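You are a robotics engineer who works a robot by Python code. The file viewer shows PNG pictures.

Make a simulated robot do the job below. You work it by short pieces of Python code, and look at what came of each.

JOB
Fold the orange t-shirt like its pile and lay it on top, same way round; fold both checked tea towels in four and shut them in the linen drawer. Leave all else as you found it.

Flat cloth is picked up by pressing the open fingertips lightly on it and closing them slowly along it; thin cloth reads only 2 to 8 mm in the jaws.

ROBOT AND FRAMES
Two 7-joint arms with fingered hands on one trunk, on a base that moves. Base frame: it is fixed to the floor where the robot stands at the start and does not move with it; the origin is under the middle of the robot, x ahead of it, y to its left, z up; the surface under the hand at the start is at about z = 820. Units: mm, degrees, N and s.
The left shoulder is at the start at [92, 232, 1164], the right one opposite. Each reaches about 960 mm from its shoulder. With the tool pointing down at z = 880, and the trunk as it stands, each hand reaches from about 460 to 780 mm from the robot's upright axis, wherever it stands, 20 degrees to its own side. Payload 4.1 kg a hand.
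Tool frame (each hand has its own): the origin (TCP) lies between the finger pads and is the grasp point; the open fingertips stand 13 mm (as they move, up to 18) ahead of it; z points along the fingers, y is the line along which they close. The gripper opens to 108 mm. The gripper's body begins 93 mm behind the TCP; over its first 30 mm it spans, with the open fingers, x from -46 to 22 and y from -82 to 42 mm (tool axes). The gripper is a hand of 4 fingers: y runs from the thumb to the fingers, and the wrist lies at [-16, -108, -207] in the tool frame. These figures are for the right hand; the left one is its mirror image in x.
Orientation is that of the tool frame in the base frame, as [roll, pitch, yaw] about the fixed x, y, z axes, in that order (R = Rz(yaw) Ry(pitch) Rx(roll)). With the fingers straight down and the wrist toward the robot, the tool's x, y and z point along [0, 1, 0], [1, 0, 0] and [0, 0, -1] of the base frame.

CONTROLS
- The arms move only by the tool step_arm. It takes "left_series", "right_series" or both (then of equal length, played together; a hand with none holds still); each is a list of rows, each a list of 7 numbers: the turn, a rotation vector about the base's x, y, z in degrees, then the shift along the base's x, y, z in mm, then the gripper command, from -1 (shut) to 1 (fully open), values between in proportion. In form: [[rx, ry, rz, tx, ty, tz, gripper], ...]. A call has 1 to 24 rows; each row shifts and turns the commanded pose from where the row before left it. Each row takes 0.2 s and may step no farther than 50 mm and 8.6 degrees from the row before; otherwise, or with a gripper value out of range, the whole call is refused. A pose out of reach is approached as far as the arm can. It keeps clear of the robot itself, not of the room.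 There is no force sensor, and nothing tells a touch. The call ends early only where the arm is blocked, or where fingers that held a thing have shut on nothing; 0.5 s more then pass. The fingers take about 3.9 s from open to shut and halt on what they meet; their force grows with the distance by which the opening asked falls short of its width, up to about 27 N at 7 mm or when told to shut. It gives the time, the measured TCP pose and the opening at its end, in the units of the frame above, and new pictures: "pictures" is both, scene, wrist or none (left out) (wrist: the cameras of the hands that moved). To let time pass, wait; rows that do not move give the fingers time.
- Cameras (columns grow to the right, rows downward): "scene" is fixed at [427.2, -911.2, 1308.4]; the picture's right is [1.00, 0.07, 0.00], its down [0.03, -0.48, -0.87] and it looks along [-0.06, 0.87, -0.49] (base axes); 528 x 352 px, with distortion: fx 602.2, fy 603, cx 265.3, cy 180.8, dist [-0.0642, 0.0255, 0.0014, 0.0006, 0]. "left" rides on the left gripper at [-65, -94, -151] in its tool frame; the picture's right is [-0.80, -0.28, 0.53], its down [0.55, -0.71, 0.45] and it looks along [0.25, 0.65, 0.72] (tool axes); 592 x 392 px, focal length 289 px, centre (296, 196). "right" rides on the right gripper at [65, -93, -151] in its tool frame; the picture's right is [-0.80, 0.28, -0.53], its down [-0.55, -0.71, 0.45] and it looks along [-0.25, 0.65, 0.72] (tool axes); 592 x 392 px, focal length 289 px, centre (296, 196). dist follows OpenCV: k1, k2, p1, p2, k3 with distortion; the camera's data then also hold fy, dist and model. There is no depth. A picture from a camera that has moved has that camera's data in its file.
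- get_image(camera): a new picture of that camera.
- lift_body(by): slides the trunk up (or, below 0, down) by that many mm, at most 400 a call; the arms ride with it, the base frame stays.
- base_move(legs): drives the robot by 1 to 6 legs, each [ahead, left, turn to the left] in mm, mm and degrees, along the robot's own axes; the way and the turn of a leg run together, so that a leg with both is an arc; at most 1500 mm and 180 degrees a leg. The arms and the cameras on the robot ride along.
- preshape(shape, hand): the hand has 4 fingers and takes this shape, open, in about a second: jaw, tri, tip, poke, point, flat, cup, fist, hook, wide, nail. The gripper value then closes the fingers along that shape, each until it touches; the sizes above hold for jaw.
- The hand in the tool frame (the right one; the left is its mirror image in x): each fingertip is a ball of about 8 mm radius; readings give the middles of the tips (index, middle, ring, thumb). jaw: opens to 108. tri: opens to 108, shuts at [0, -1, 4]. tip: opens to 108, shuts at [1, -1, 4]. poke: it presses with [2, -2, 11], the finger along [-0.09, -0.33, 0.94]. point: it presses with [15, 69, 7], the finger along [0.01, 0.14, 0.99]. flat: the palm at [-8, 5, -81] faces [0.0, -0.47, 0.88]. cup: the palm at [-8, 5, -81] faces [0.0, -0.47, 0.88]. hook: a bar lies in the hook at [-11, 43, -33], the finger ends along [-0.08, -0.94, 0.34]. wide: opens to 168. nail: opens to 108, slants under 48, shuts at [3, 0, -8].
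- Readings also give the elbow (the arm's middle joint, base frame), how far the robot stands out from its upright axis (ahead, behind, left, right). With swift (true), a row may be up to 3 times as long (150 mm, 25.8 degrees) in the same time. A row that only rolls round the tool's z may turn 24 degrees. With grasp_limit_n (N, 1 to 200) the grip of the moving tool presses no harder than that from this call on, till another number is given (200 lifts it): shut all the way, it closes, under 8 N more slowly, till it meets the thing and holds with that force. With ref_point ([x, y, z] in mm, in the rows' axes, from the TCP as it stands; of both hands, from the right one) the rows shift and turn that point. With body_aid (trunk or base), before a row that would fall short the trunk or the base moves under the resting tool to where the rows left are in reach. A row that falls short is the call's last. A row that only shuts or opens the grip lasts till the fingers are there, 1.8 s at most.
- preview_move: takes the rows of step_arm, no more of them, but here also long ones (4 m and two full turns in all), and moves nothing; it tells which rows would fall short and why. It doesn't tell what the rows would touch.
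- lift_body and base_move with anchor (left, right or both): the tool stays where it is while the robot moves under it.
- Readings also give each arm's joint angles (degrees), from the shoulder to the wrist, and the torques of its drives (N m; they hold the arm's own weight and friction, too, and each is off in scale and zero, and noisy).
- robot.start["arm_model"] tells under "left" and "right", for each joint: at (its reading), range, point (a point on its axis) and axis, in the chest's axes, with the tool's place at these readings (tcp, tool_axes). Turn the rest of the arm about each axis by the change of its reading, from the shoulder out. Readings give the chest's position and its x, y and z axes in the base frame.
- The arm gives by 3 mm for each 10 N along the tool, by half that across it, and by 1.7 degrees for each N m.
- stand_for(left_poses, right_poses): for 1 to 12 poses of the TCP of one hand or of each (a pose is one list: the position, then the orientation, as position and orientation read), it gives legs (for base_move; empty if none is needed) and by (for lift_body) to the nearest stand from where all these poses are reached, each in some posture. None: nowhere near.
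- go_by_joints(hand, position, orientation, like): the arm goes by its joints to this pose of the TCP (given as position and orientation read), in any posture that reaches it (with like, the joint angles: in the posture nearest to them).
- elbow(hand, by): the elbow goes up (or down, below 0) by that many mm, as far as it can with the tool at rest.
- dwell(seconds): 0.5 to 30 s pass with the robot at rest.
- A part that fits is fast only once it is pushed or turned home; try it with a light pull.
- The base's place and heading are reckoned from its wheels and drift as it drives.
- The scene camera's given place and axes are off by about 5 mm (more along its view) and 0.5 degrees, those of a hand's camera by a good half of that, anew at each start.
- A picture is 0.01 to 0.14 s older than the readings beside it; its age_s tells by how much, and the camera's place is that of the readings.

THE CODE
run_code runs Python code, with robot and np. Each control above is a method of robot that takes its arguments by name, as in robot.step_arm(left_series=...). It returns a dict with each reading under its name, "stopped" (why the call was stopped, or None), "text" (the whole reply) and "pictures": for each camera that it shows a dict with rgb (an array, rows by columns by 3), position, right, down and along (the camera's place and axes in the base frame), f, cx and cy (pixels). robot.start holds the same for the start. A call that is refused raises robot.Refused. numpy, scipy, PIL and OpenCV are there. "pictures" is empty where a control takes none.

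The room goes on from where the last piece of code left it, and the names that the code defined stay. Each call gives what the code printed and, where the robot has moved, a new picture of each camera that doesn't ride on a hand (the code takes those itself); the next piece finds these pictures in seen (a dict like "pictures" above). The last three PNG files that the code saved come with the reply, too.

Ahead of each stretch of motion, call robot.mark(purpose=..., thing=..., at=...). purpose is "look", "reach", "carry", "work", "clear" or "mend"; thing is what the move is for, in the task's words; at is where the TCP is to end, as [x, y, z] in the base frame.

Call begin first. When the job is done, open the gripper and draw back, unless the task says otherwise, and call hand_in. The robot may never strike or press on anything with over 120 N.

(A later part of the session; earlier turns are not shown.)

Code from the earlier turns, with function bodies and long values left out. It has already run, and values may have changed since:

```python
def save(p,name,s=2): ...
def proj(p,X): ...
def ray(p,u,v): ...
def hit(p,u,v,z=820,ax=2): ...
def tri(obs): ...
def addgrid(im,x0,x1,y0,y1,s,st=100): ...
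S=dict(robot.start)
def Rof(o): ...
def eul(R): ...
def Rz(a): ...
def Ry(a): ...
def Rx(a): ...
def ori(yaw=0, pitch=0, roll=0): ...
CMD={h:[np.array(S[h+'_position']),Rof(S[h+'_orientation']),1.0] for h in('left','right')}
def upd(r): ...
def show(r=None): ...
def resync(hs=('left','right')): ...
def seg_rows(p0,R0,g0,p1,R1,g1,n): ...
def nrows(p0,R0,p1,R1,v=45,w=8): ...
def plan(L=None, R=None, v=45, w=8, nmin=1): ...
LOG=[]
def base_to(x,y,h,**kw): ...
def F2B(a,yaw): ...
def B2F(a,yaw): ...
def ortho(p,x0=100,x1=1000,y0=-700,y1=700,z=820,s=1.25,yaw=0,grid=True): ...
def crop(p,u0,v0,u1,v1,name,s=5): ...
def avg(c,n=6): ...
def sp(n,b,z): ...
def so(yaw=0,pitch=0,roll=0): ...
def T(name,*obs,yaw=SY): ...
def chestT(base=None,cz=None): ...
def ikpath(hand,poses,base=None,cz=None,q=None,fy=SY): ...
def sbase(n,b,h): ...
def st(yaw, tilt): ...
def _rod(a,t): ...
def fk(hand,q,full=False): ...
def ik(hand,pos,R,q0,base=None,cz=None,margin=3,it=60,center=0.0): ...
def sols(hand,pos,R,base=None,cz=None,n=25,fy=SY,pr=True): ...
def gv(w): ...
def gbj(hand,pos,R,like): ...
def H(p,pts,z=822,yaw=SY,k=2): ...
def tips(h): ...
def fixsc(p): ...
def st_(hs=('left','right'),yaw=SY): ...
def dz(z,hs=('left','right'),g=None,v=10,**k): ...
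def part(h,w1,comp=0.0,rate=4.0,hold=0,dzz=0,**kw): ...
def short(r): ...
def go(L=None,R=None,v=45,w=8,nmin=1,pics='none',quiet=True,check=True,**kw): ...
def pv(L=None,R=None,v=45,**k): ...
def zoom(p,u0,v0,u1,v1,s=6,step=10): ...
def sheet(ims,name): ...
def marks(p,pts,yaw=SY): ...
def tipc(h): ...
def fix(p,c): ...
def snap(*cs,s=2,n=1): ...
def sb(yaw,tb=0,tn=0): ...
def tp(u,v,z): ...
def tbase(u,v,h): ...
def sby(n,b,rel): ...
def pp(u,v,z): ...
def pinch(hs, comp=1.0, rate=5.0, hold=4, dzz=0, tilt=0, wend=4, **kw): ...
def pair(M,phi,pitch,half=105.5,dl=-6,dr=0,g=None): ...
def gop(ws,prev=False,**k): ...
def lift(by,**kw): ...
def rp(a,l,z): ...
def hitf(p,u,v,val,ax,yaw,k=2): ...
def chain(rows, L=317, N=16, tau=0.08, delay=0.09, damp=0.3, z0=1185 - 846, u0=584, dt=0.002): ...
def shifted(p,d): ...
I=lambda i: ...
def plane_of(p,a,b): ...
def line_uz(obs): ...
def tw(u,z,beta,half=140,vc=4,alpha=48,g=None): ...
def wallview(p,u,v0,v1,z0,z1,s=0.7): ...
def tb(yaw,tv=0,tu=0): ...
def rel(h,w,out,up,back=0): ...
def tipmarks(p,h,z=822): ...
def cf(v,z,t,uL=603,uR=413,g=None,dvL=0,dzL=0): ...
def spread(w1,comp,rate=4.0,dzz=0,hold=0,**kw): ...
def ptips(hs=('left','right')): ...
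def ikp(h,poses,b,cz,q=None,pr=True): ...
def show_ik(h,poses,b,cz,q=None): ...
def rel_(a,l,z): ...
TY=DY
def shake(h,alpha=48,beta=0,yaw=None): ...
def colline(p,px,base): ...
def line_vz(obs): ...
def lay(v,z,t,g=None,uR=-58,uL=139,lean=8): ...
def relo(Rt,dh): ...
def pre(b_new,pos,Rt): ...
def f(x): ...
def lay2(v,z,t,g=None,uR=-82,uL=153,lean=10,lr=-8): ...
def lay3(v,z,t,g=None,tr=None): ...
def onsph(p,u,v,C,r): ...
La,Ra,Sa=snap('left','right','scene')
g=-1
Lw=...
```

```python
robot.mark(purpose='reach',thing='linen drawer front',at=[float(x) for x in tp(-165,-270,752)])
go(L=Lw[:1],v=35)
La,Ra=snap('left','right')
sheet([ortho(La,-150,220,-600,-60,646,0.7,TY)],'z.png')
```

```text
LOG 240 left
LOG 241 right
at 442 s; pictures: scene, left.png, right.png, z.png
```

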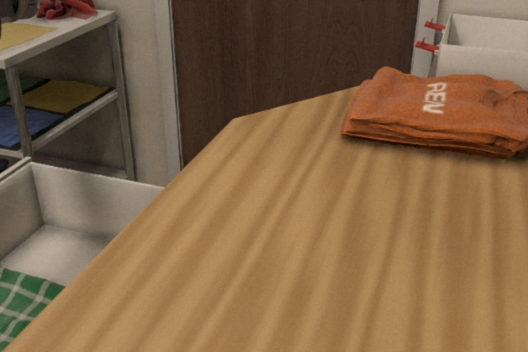

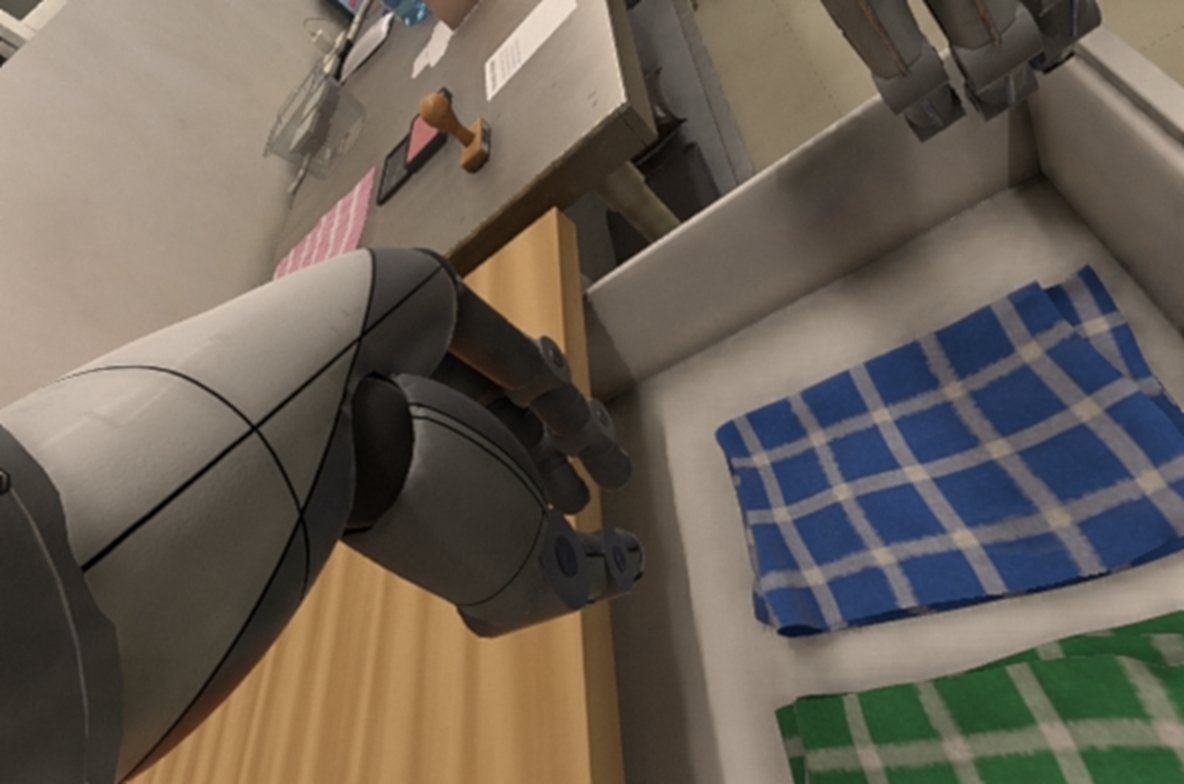

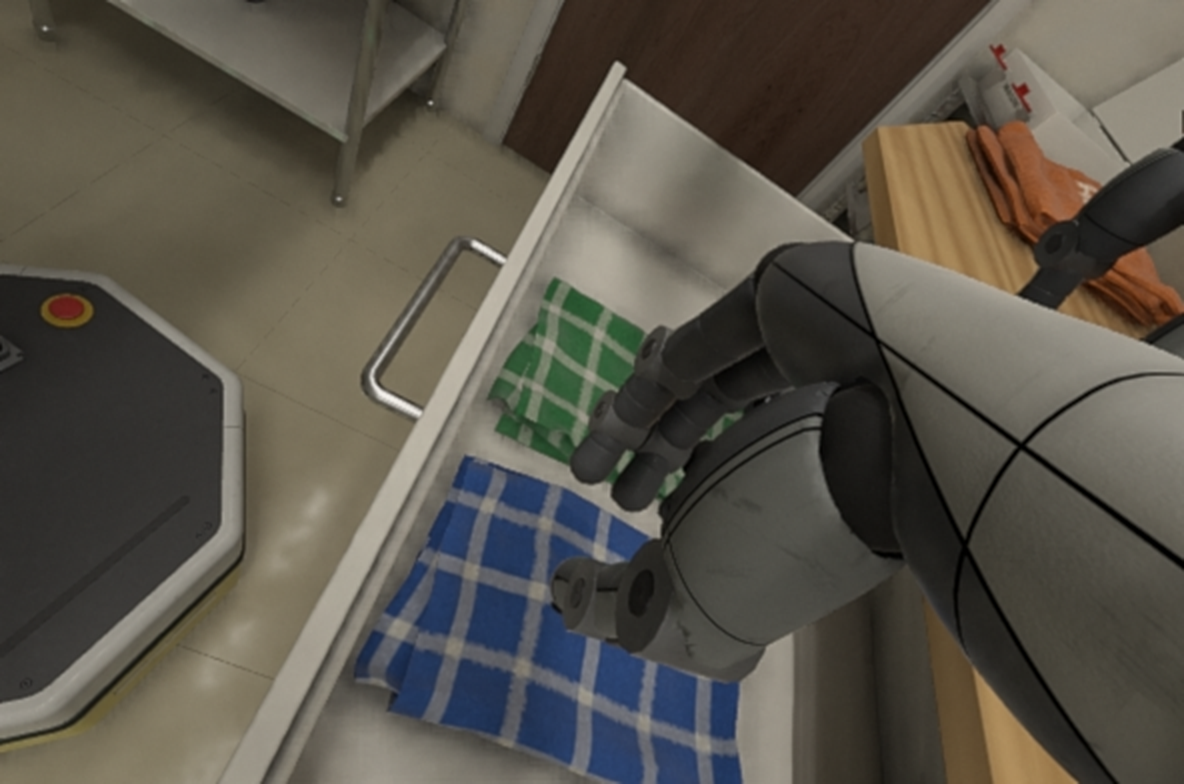

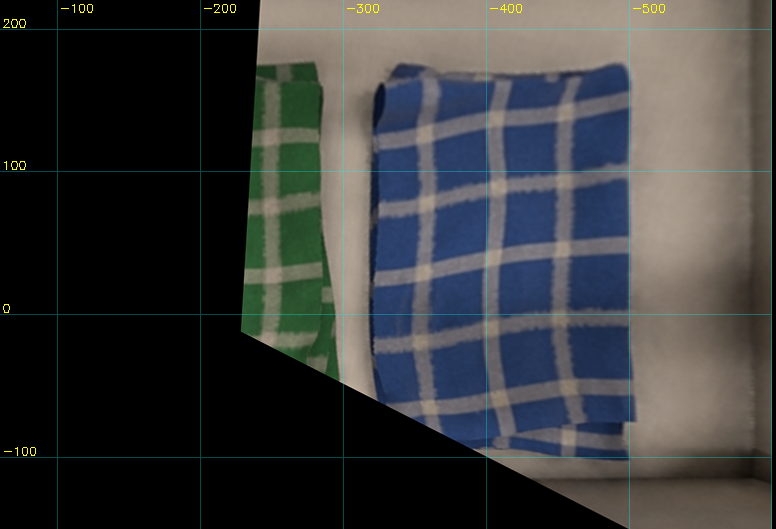

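```python
H(Ra,[(615,62),(420,400),(222,783)],z=787,yaw=TY)
H(Ra,[(462,243),(370,385),(500,262),(418,413)],z=709,yaw=TY)
go(L=Lw[1:4],v=[35,35,25],w=8.4); show(); ptips(['left'])
La,Ra=snap('left','right')
```

```text
[(-146, 62), (-144, -392), (-137, -554)]
[(-179, -195), (-177, -350), (-146, -191), (-143, -352)]
t 446.3 stopped: None base [-609.6, -248.4, -26.2] chest z 1213.0
  left [-249.4, -216.8, 754.5] [125.1, 0.3, 76.3] w 0.0 q [-31.6, 28.6, -46.2, 104.5, -111.6, -62.6, 123.1] elb [-550.0, 152.0, 912.0]
  right [-181.3, -433.6, 885.3] [-179.9, -4.1, 163.5] w 25.1 q [58.5, 39.3, -66.2, 119.9, 81.4, -60.2, -13.6] elb [-425.0, -790.0, 1085.0]
left 0.0 [[-186.3, -277.9, 754.7], [-186.4, -258.7, 754.0], [-189.3, -240.0, 757.0], [-192.9, -270.0, 747.7]]
LOG 242 left
LOG 243 right
at 446 s; pictures: scene, left.png, right.png
```

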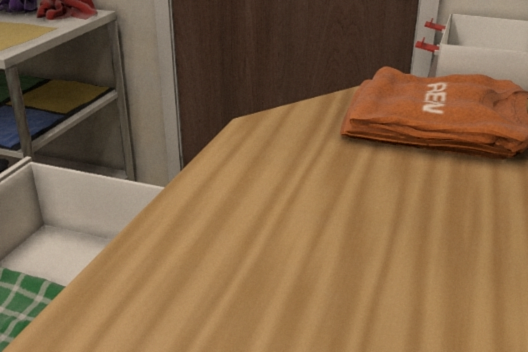

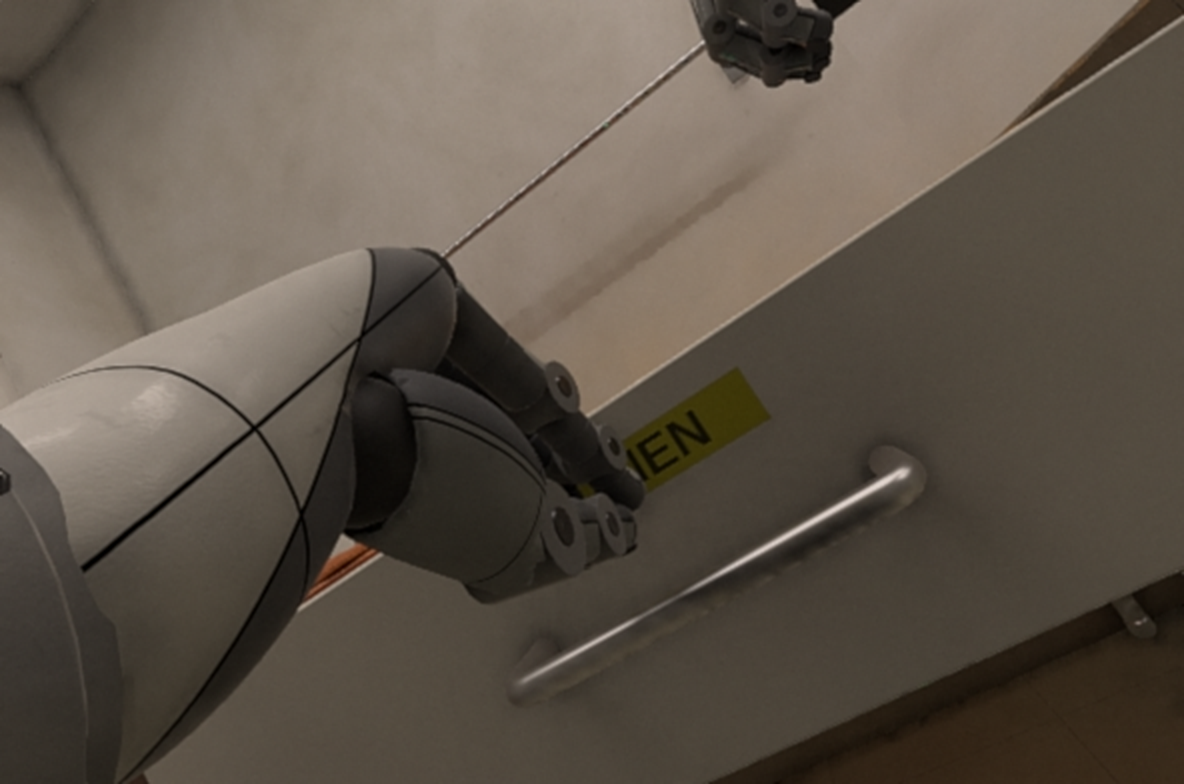

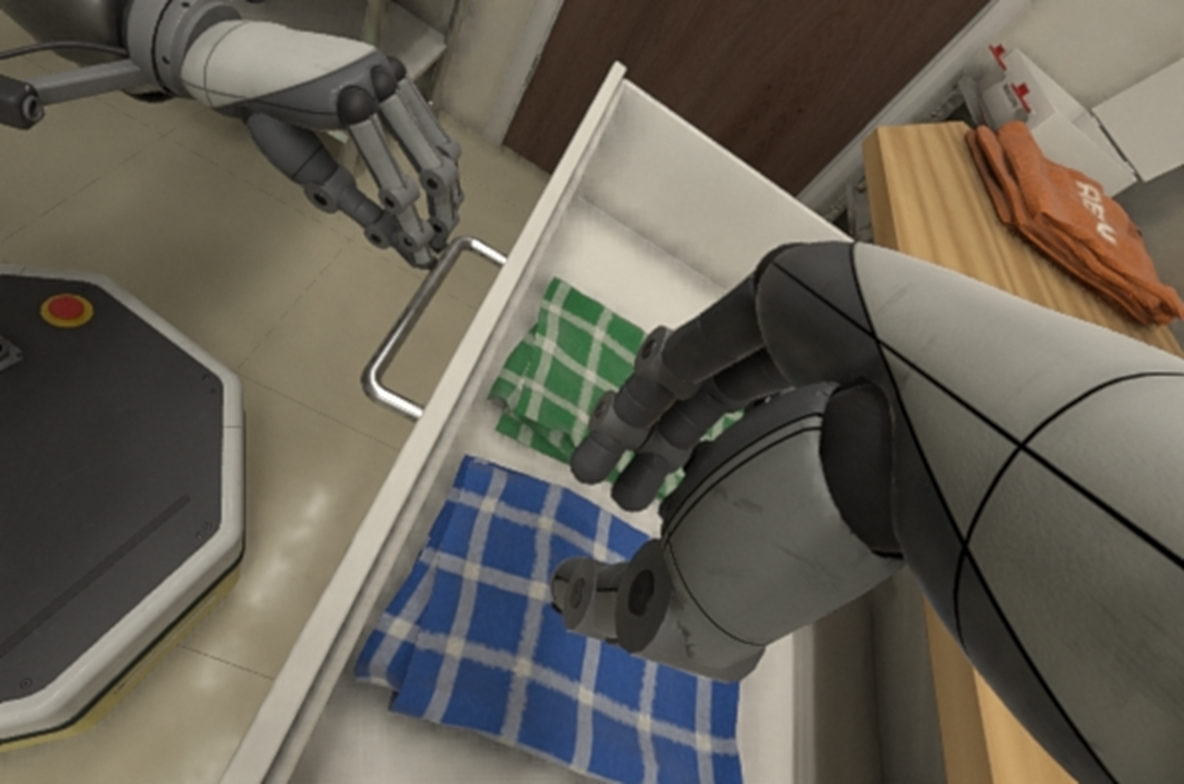

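```python
robot.mark(purpose='work',thing='linen drawer',at=[float(x) for x in tp(190,-270,752)])
Rp=ori(TY,55)
go(L=[(tp(-162,-270,752),Rp,None),(tp(-140,-270,752),Rp,None),(tp(-110,-270,752),Rp,None),(tp(140,-270,752),Rp,None),(tp(168,-270,752),Rp,None),(tp(182,-270,752),Rp,None)],v=[12,8,15,22,14,6])
print(B2F(S['left_position'],TY),S['left_joint torques']); ptips(['left'])
La,Ra,Sa=snap('left','right','scene')
```

```text
NOTE left off by [-5.3  2.6  1.6]
[ 176.19325139 -268.69249741  753.6       ] [19.93, 5.69, 9.42, 6.59, 0.66, 0.58, -0.03]
left 1.8 [[177.1, -276.2, 752.7], [172.6, -257.6, 749.9], [176.7, -240.4, 756.6], [171.9, -269.4, 742.9]]
LOG 244 left
LOG 245 right
LOG 246 scene
at 452 s; pictures: scene, left.png, right.png, scene.png
```

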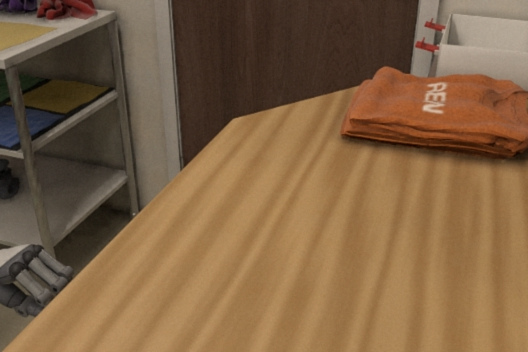

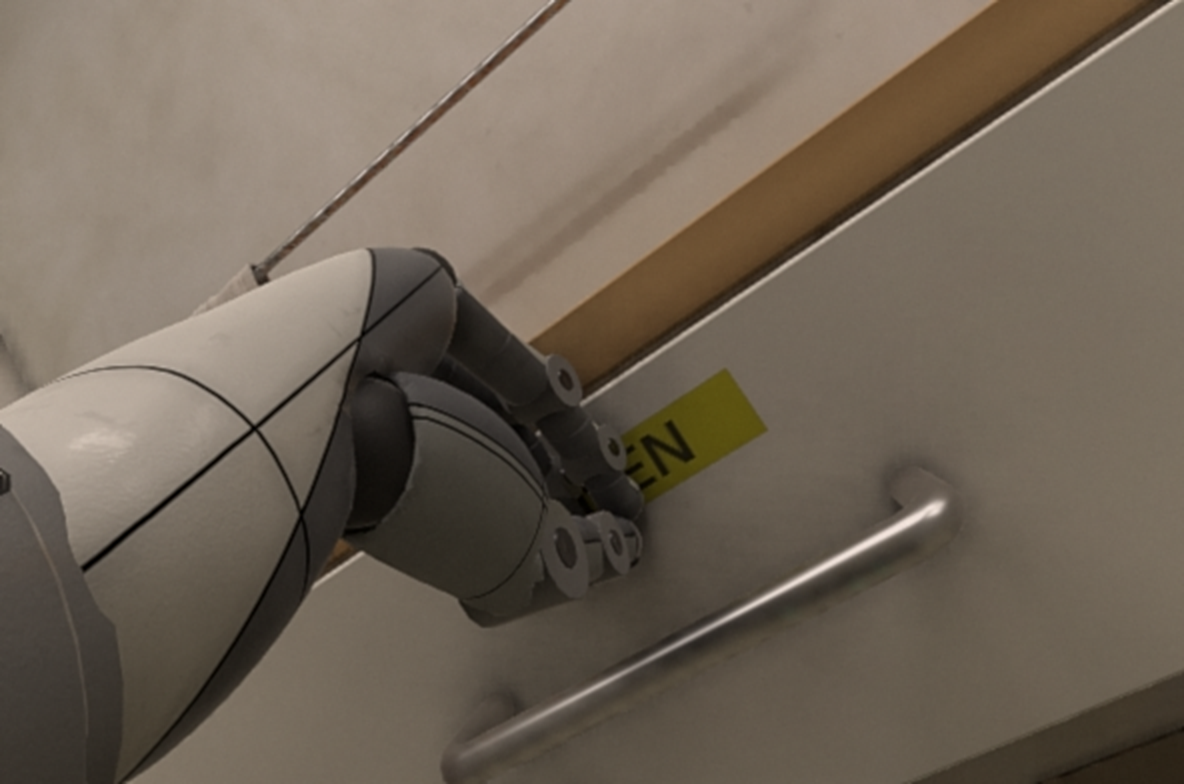

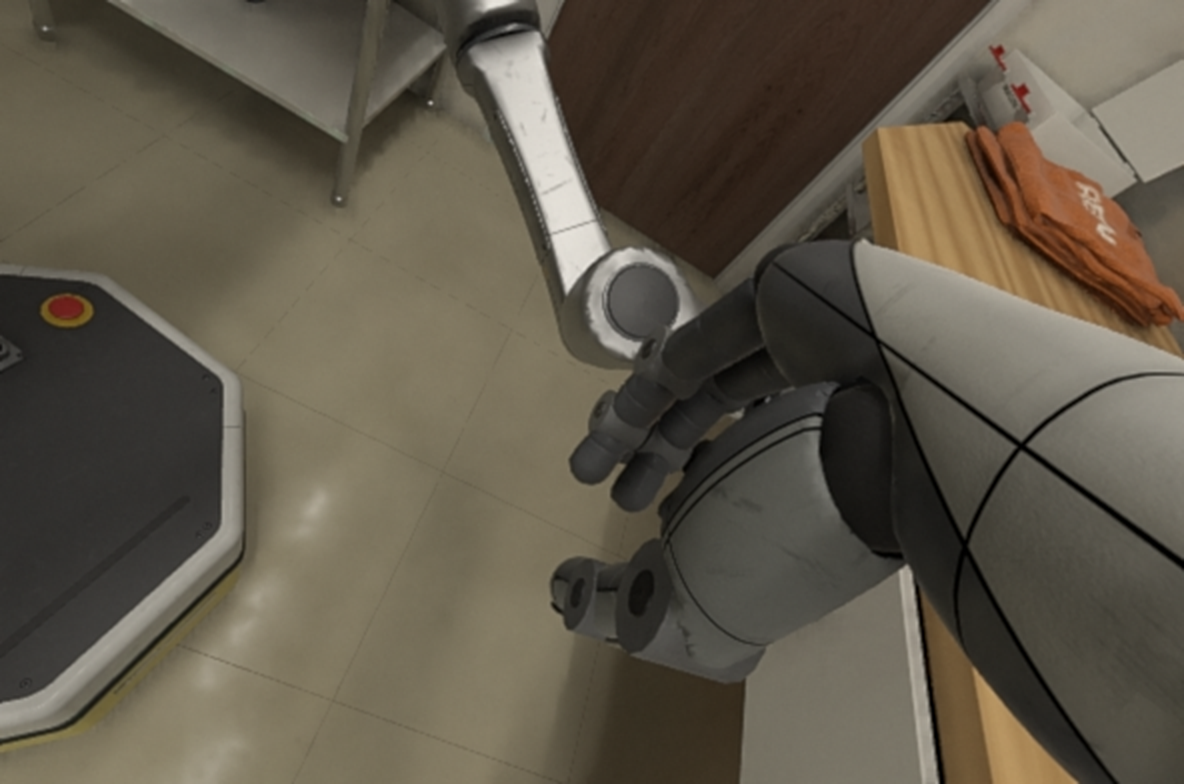

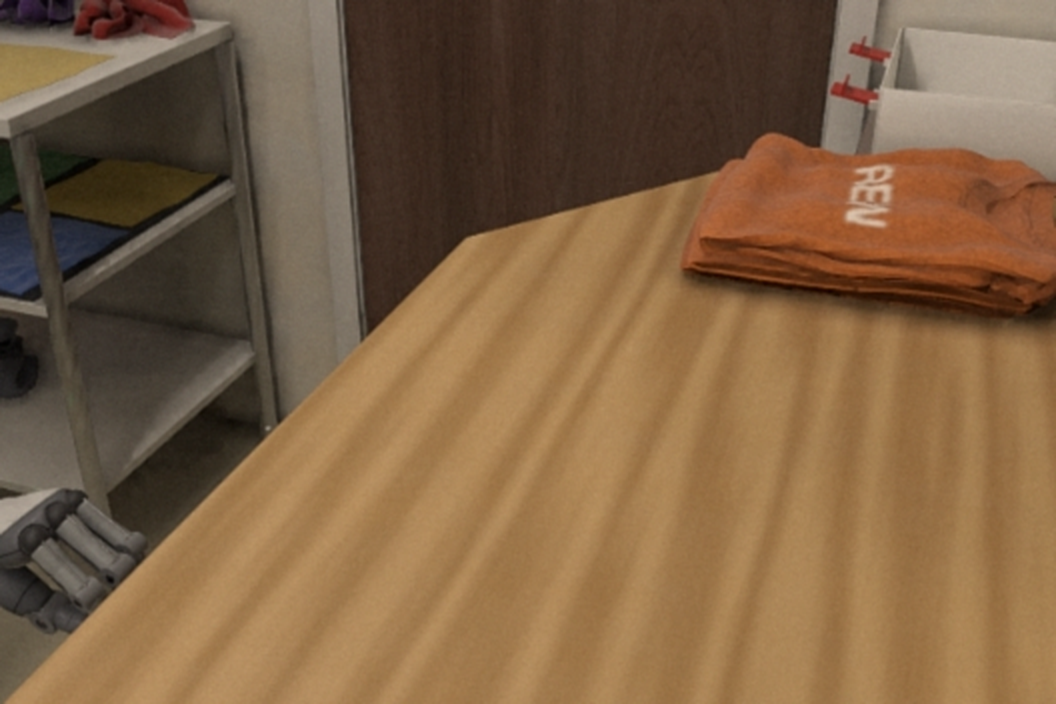

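```python
show()
print(CMD)
snap('left','scene')
```

```text
t 452.1 stopped: None base [-609.6, -248.4, -26.2] chest z 1213.0
  left [108.6, -302.4, 753.6] [124.8, 0.3, 76.6] w 1.8 q [7.9, 24.4, -31.1, 74.9, -90.5, -42.0, 123.0] elb [-308.0, 24.0, 865.0]
  right [-181.9, -433.2, 885.8] [-179.9, -4.1, 163.5] w 25.1 q [58.5, 39.3, -66.2, 119.9, 81.4, -60.2, -13.6] elb [-425.0, -790.0, 1085.0]
{'left': [array([ 113.94107727, -305.02693473,  752.        ]), Rotation.from_matrix(array([[ 0.23344536,  0.55772847,  0.79651881],
                            [ 0.97236992, -0.13389876, -0.19122725],
                            [ 0.        ,  0.81915204, -0.57357644]])), -1], 'right': [array([-181.47983822, -434.6436107 ,  885.        ]), Rotation.from_matrix(array([[-0.95645434,  0.28389138, -0.0678291 ],
                            [ 0.28344746,  0.9588495 ,  0.01628433],
                            [ 0.06966087, -0.00365077, -0.99756405]])), -0.5555555555555556]}
LOG 247 left
LOG 248 scene
at 452 s; pictures: left.png, scene.png
```

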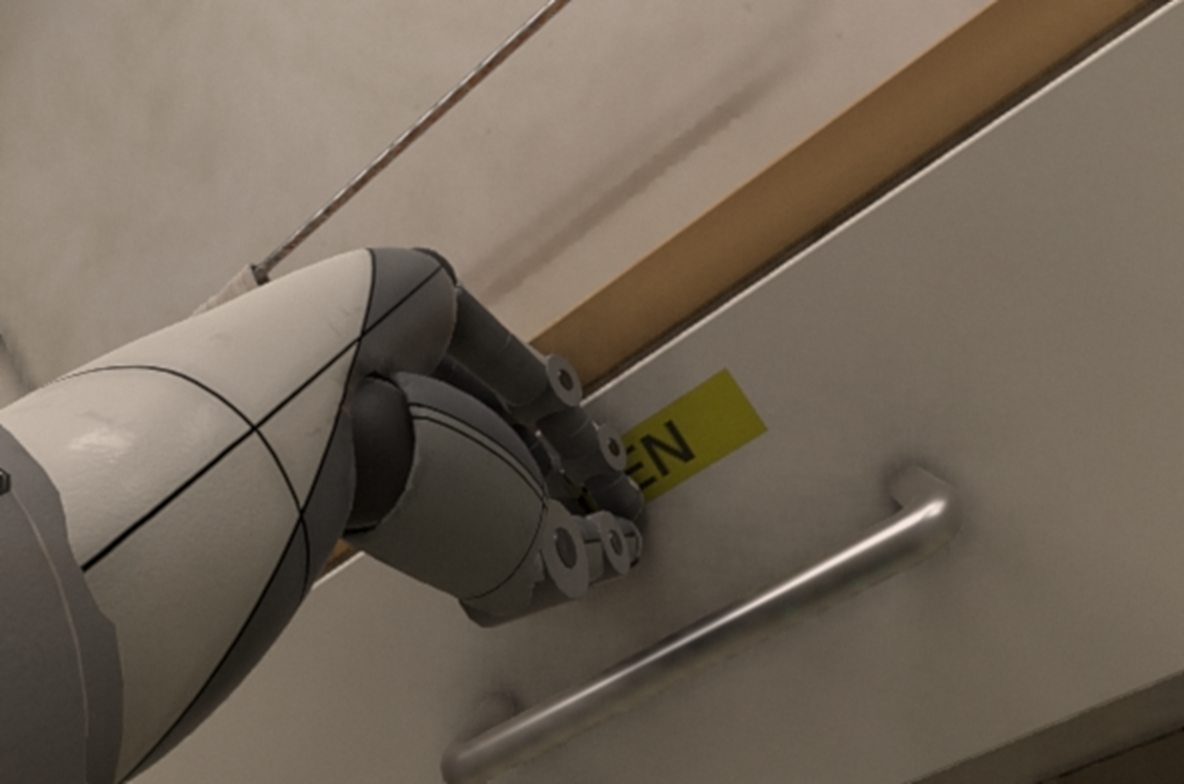

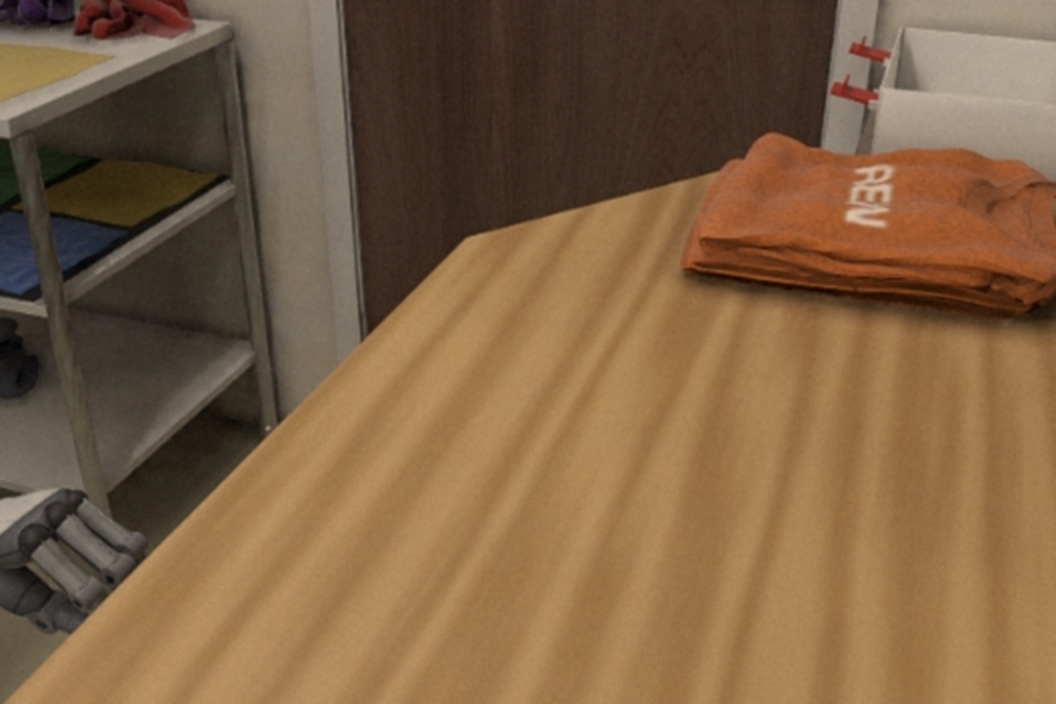

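```python
robot.mark(purpose='work', thing='linen drawer', at=[float(x) for x in tp(200,-270,752)])
go(L=[(tp(194,-270,752),Rp,-1)],v=4,nmin=3)
print(np.round(B2F(S['left_position'],TY),1), S['left_orientation'])
ptips(('left',))
print({k:S[k] for k in S if 'torq' in k})
snap('left')
save(I(156),'ref.png',2)
```

```text
NOTE left off by [-5.6  2.8  1.6]
[ 187.9 -268.6  753.6] [124.8, 0.2, 76.6]
left 1.8 [[188.8, -276.1, 752.6], [184.3, -257.5, 750.0], [188.4, -240.2, 756.6], [183.6, -269.2, 742.9]]
{'left_joint torques': [20.96, 7.08, 9.94, 6.41, 0.67, 0.32, 0.03], 'right_joint torques': [27.71, 4.7, 7.28, 3.6, -0.76, 0.46, 0.1]}
LOG 249 left
at 453 s; pictures: scene, left.png, ref.png
```

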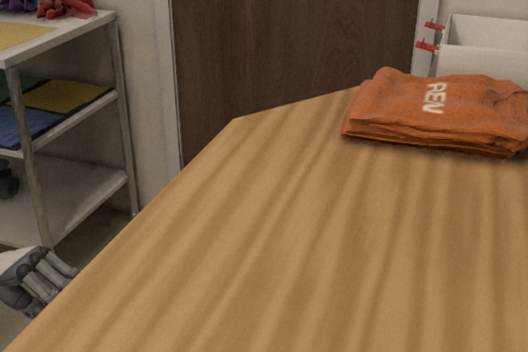

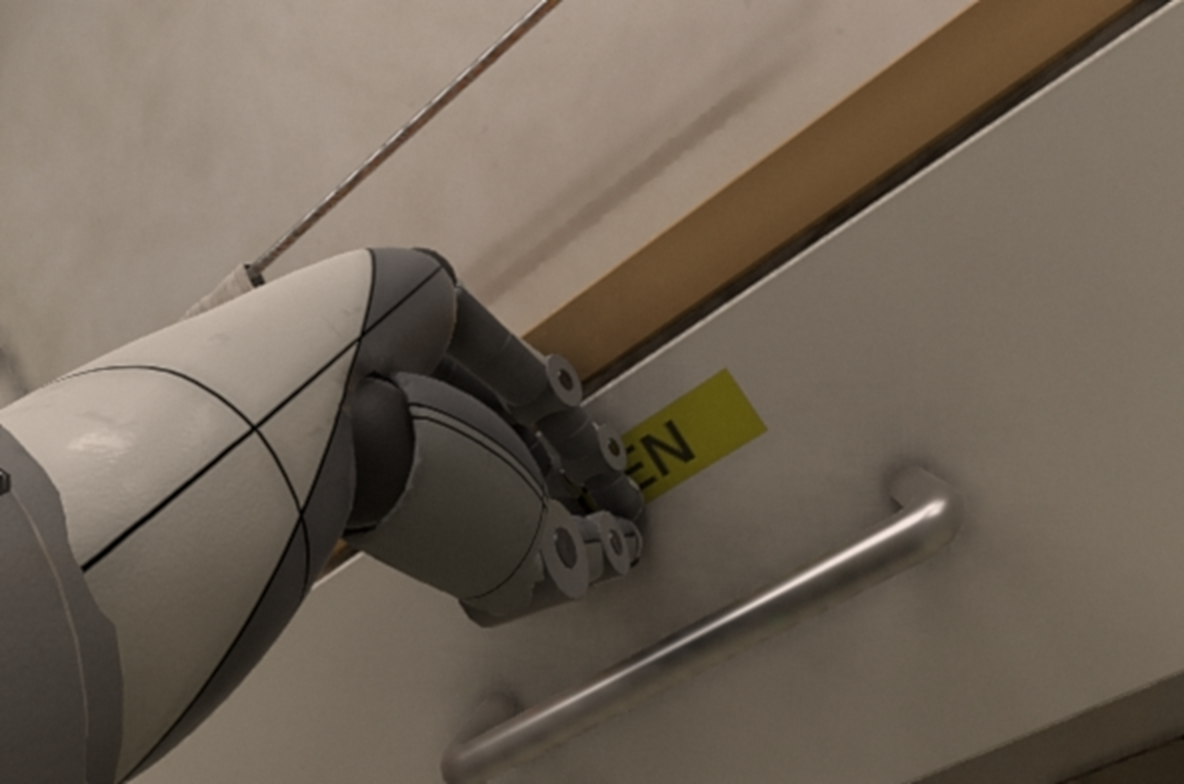

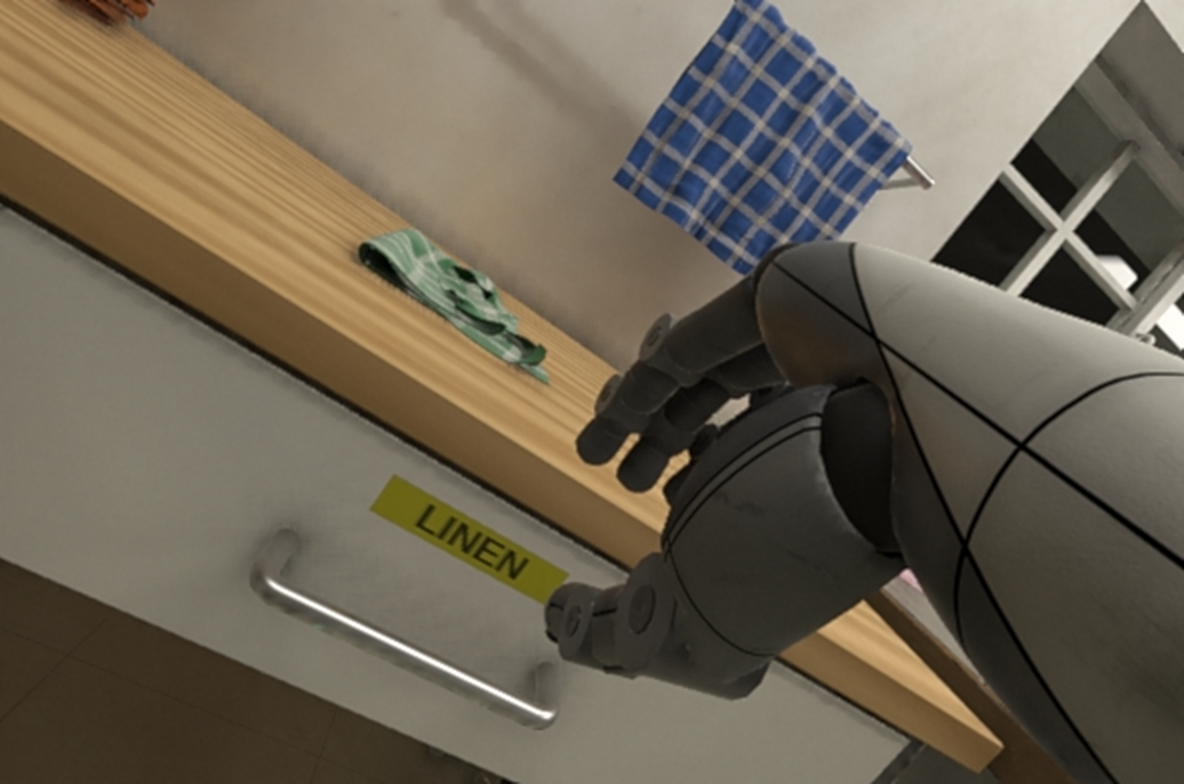

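```python
p=I(249)
def rayp(p,x,y):
    d=np.array(p['right'])*(x-p['cx'])/p['f']+np.array(p['down'])*(y-p['cy'])/p['f']+np.array(p['along'])
    return np.array(p['position']),d
def hit_v(p,x,y,v):
    o,d=rayp(p,x,y); o=B2F(o,TY); d=B2F(d,TY); t=(v-o[1])/d[1]; return o+t*d
def hit_u(p,x,y,u):
    o,d=rayp(p,x,y); o=B2F(o,TY); d=B2F(d,TY); t=(u-o[0])/d[0]; return o+t*d
print('cam',np.round(B2F(p['position'],TY),1))
for nm,(x,y) in dict(pip=(563,380),dip=(611,445),tip=(622,500),mcp=(420,290)).items():
    print(nm,[np.round(hit_v(p,x/2,y/2,v),1).tolist() for v in (-284,-287)])
# table edge
for (x,y) in [(700,218),(700,293),(900,52),(900,158)]:
    print((x,y),np.round(hit_u(p,x/2,y/2,195),1))
p0=I(247)
a=np.hstack([p0['rgb'][120:280,220:400],p['rgb'][120:280,220:400]])
from PIL import Image
Image.fromarray(np.clip(a*1.6,0,255).astype(np.uint8)).resize((1440,640),Image.BICUBIC).save('z.png')
```

```text
cam [  11.1 -334.8  763. ]
pip [[184.8, -284.0, 793.6], [174.6, -287.0, 791.8]]
dip [[191.6, -284.0, 768.3], [180.9, -287.0, 768.0]]
tip [[170.4, -284.0, 752.9], [161.0, -287.0, 753.5]]
mcp [[126.4, -284.0, 818.9], [119.6, -287.0, 815.6]]
(700, 218) [ 195.  -346.6  812.4]
(700, 293) [ 195.  -333.9  793. ]
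(900, 52) [ 195.  -416.2  816.9]
(900, 158) [ 195.  -400.3  792. ]
at 453 s; pictures: z.png
```

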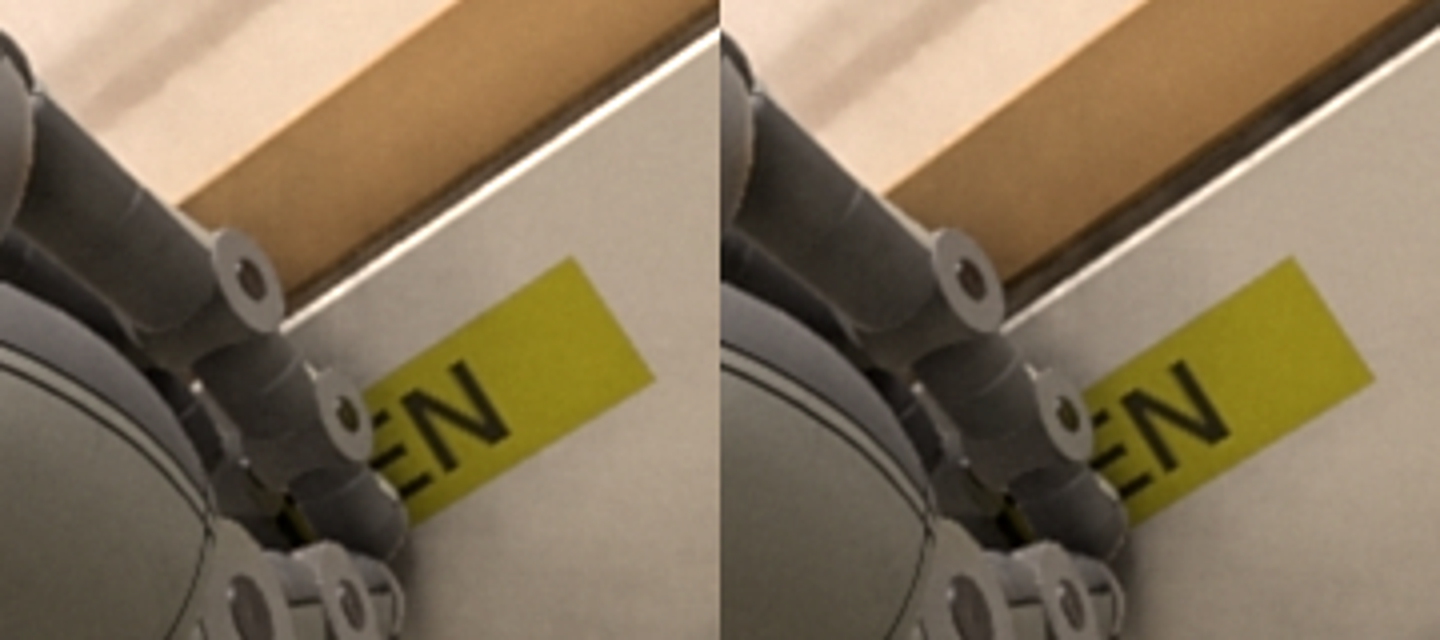

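```python
for (x,y) in [(700,637),(600,695),(850,555)]:
    print('handle',np.round(hit_u(p,x/2,y/2,162),1))
for (x,y) in [(563,550),(612,540),(490,622),(565,595),(625,572)]:
    print('thumb',[np.round(hit_v(p,x/2,y/2,v),1).tolist() for v in (-275,-282)])
for (x,y) in [(700,333),(900,203),(1100,62)]:
    print('drawer top',np.round(hit_u(p,x/2,y/2,197),1))
print(robot.preview_move(left_series=plan([(tp(203,-270,755),ori(TY,63),-1)],None,4,3,3)[0]['left'])['text'])
```

```text
handle [ 162.  -284.8  712.8]
handle [ 162.  -251.3  711.4]
handle [ 162.  -328.4  713.6]
thumb [[139.1, -275.0, 752.1], [124.2, -282.0, 753.4]]
thumb [[170.6, -275.0, 744.7], [151.9, -282.0, 746.8]]
thumb [[99.6, -275.0, 751.5], [89.3, -282.0, 752.9]]
thumb [[128.3, -275.0, 744.6], [114.6, -282.0, 746.8]]
thumb [[166.0, -275.0, 735.9], [147.9, -282.0, 739.1]]
drawer top [ 197.  -326.9  782.8]
drawer top [ 197.  -394.1  781.6]
drawer top [ 197.  -451.4  783. ]
every row is in reach
left fingertips at the last pose, as now bent (base frame): [[134.0, -318.0, 754.0], [136.0, -299.0, 751.0], [142.0, -283.0, 758.0], [133.0, -310.0, 743.0]]
at 453 s; pictures: scene
```

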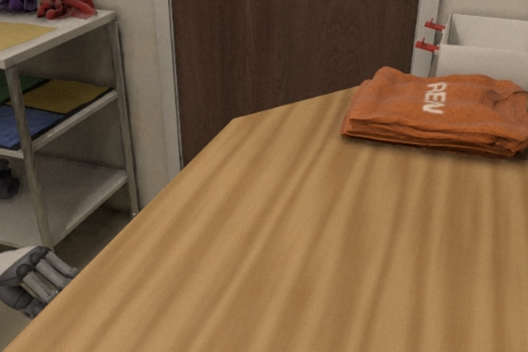

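```python
Rp2=ori(TY,64)
go(L=[(tp(204,-270,751),Rp2,-1)],v=4,w=3,nmin=3)
print(np.round(B2F(S['left_position'],TY),1), S['left_orientation'])
ptips(('left',))
print({k:S[k] for k in S if 'torq' in k})
snap('left')
```

```text
NOTE left off by [-11.2   3.2   2.4]
[ 192.3 -269.5  753.4] [115.9, 0.0, 76.4]
left 4.0 [[190.7, -276.3, 751.1], [189.4, -258.4, 749.3], [191.0, -241.2, 754.9], [188.6, -269.7, 740.7]]
{'left_joint torques': [26.41, 10.27, 12.12, 4.23, 1.72, 0.63, -0.07], 'right_joint torques': [28.21, 3.96, 6.97, 3.66, -0.7, 0.42, 0.15]}
LOG 250 left
at 454 s; pictures: scene, left.png
```

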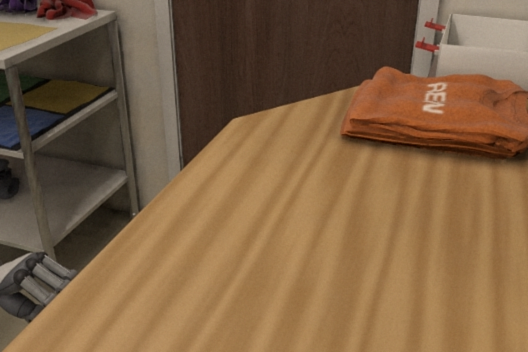

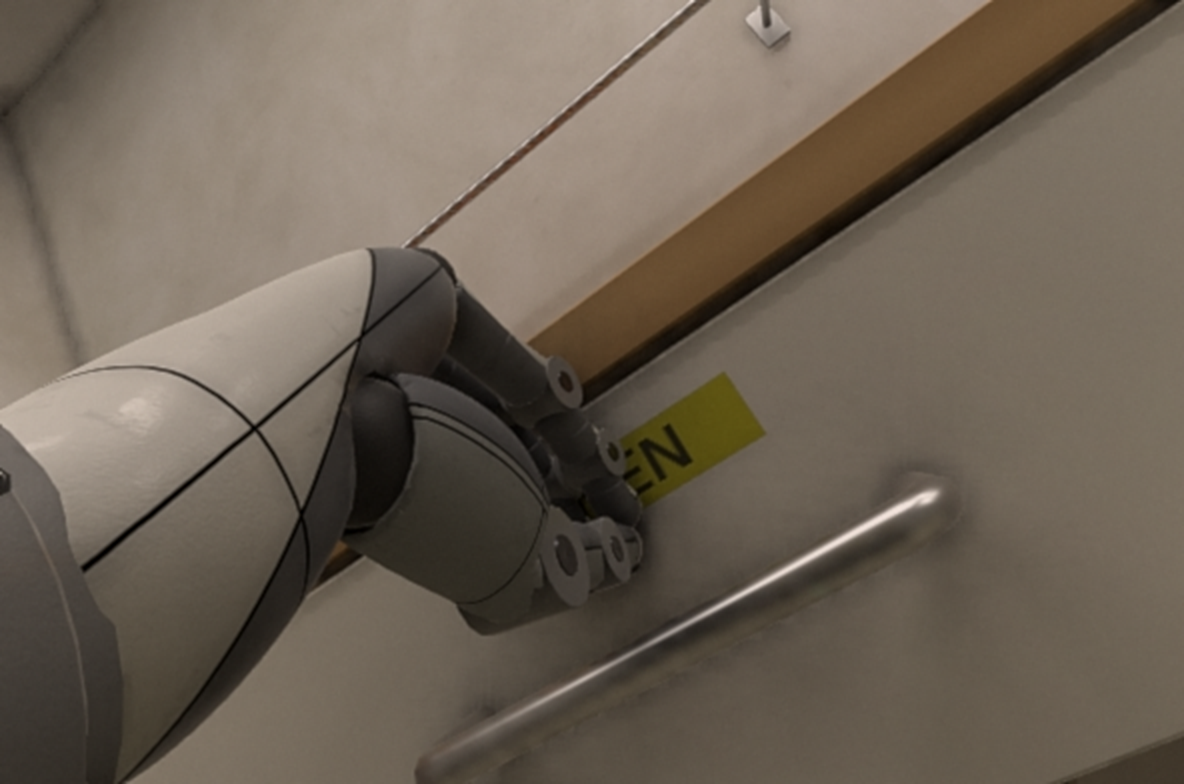

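```python
snap('right',n=4)
save(I(158),'ref.png',2); save(I(155),'ref2.png',2)
for i in (155,156,157,158,250,251): print(i,LOG[i][0],np.round(B2F(I(i)['position'],TY),1))
```

```text
LOG 251 right
155 left [ 110.6  125.8 1125.8]
156 right [ -86.7 -198.   901.2]
157 left [ 111.   125.7 1125. ]
158 right [ -15.8 -197.5  778.5]
250 left [  16.2 -335.4  735. ]
251 right [-140.2 -552.8 1040.8]
at 454 s; pictures: right.png, ref.png, ref2.png
```

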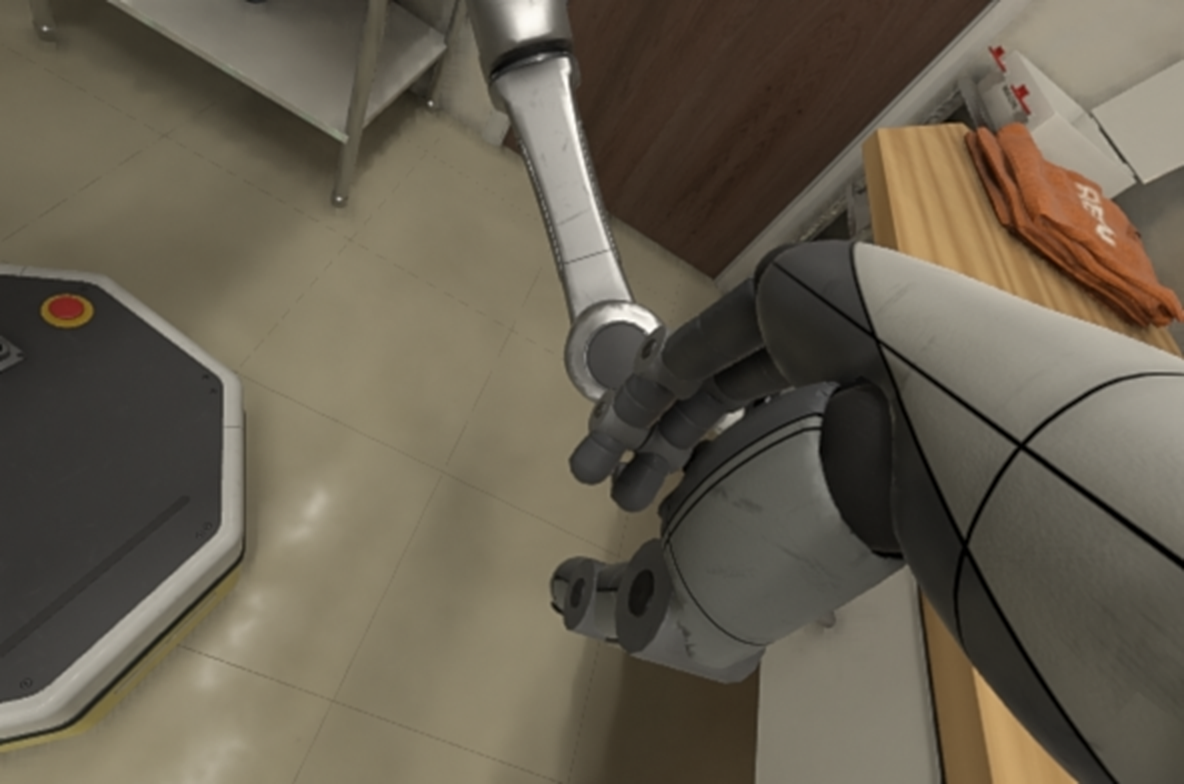

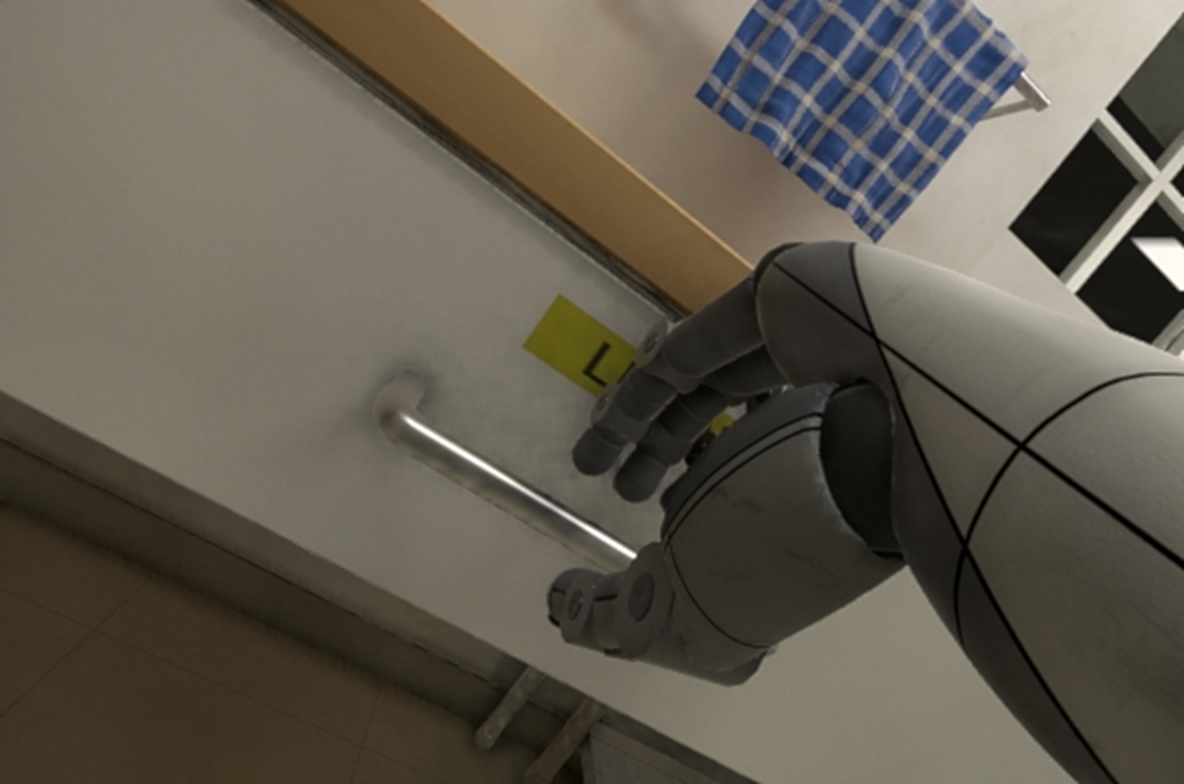

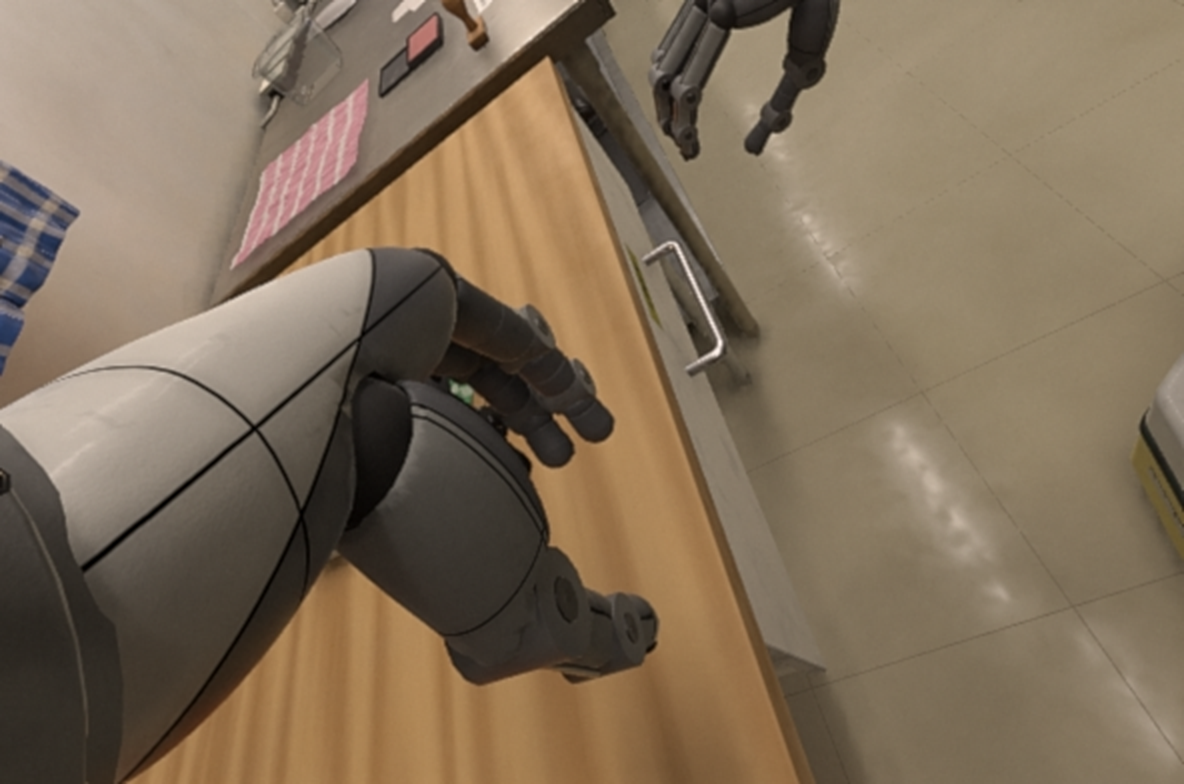

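```python
from scipy.ndimage import map_coordinates
def proj(p,X):
    d=X-np.array(p['position'])
    z=d@np.array(p['along']); return np.stack([p['cx']+p['f']*(d@np.array(p['right']))/z,p['cy']+p['f']*(d@np.array(p['down']))/z],-1)
def strip(p,v0,v1,u=195,z0=760,z1=835,st=0.25):
    zs=np.arange(z1,z0,-st); vs=np.linspace(v0,v1,160)
    X=np.array([[tp(u,v,z) for v in vs] for z in zs]) if False else None
    V,Z=np.meshgrid(vs,zs)
    ex=tp(1,0,0);ey=tp(0,1,0)
    X=u*ex+V[...,None]*ey+Z[...,None]*np.array([0,0,1.])
    q=proj(p,X)
    im=np.stack([map_coordinates(p['rgb'][...,c].astype(float),[q[...,1],q[...,0]],order=3) for c in range(3)],-1)
    return zs,im
res={}
ims=[]
import matplotlib
```

```text
Traceback (most recent call last):
  File "code190", line 16, in <module>
    import matplotlib
ModuleNotFoundError: No module named 'matplotlib'
at 454 s; pictures: none, as the robot has not moved
```

```python
from scipy.ndimage import map_coordinates
def proj_(p,X):
    d=X-np.array(p['position'])
    z=d@np.array(p['along']); return np.stack([p['cx']+p['f']*(d@np.array(p['right']))/z,p['cy']+p['f']*(d@np.array(p['down']))/z],-1)
def strip(p,v0,v1,u=195,z0=760,z1=835,st=0.25):
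    zs=np.arange(z1,z0,-st); vs=np.linspace(v0,v1,160)
    V,Z=np.meshgrid(vs,zs)
    ex=np.array(tp(1,0,0));ey=np.array(tp(0,1,0))
    X=u*ex+V[...,None]*ey+Z[...,None]*np.array([0,0,1.])
    q=proj_(p,X)
    im=np.stack([map_coordinates(p['rgb'][...,c].astype(float),[q[...,1],q[...,0]],order=3) for c in range(3)],-1)
    return zs,im
ims=[]
for i,(a,b) in [(156,(-230,-170)),(158,(-200,-140)),(249,(-400,-340)),(250,(-400,-340)),(251,(-520,-460))]:
    zs,im=strip(I(i),a,b)
    im=np.clip(im*1.4,0,255)
    for z in range(770,835,10): im[int((835-z)/.25),:12]=[255,0,0]
    ims.append(im); ims.append(np.zeros((len(zs),4,3)))
Image.fromarray(np.hstack(ims).astype(np.uint8)).resize((1640,600)).save('z.png')
```

```text
at 454 s; pictures: z.png
```

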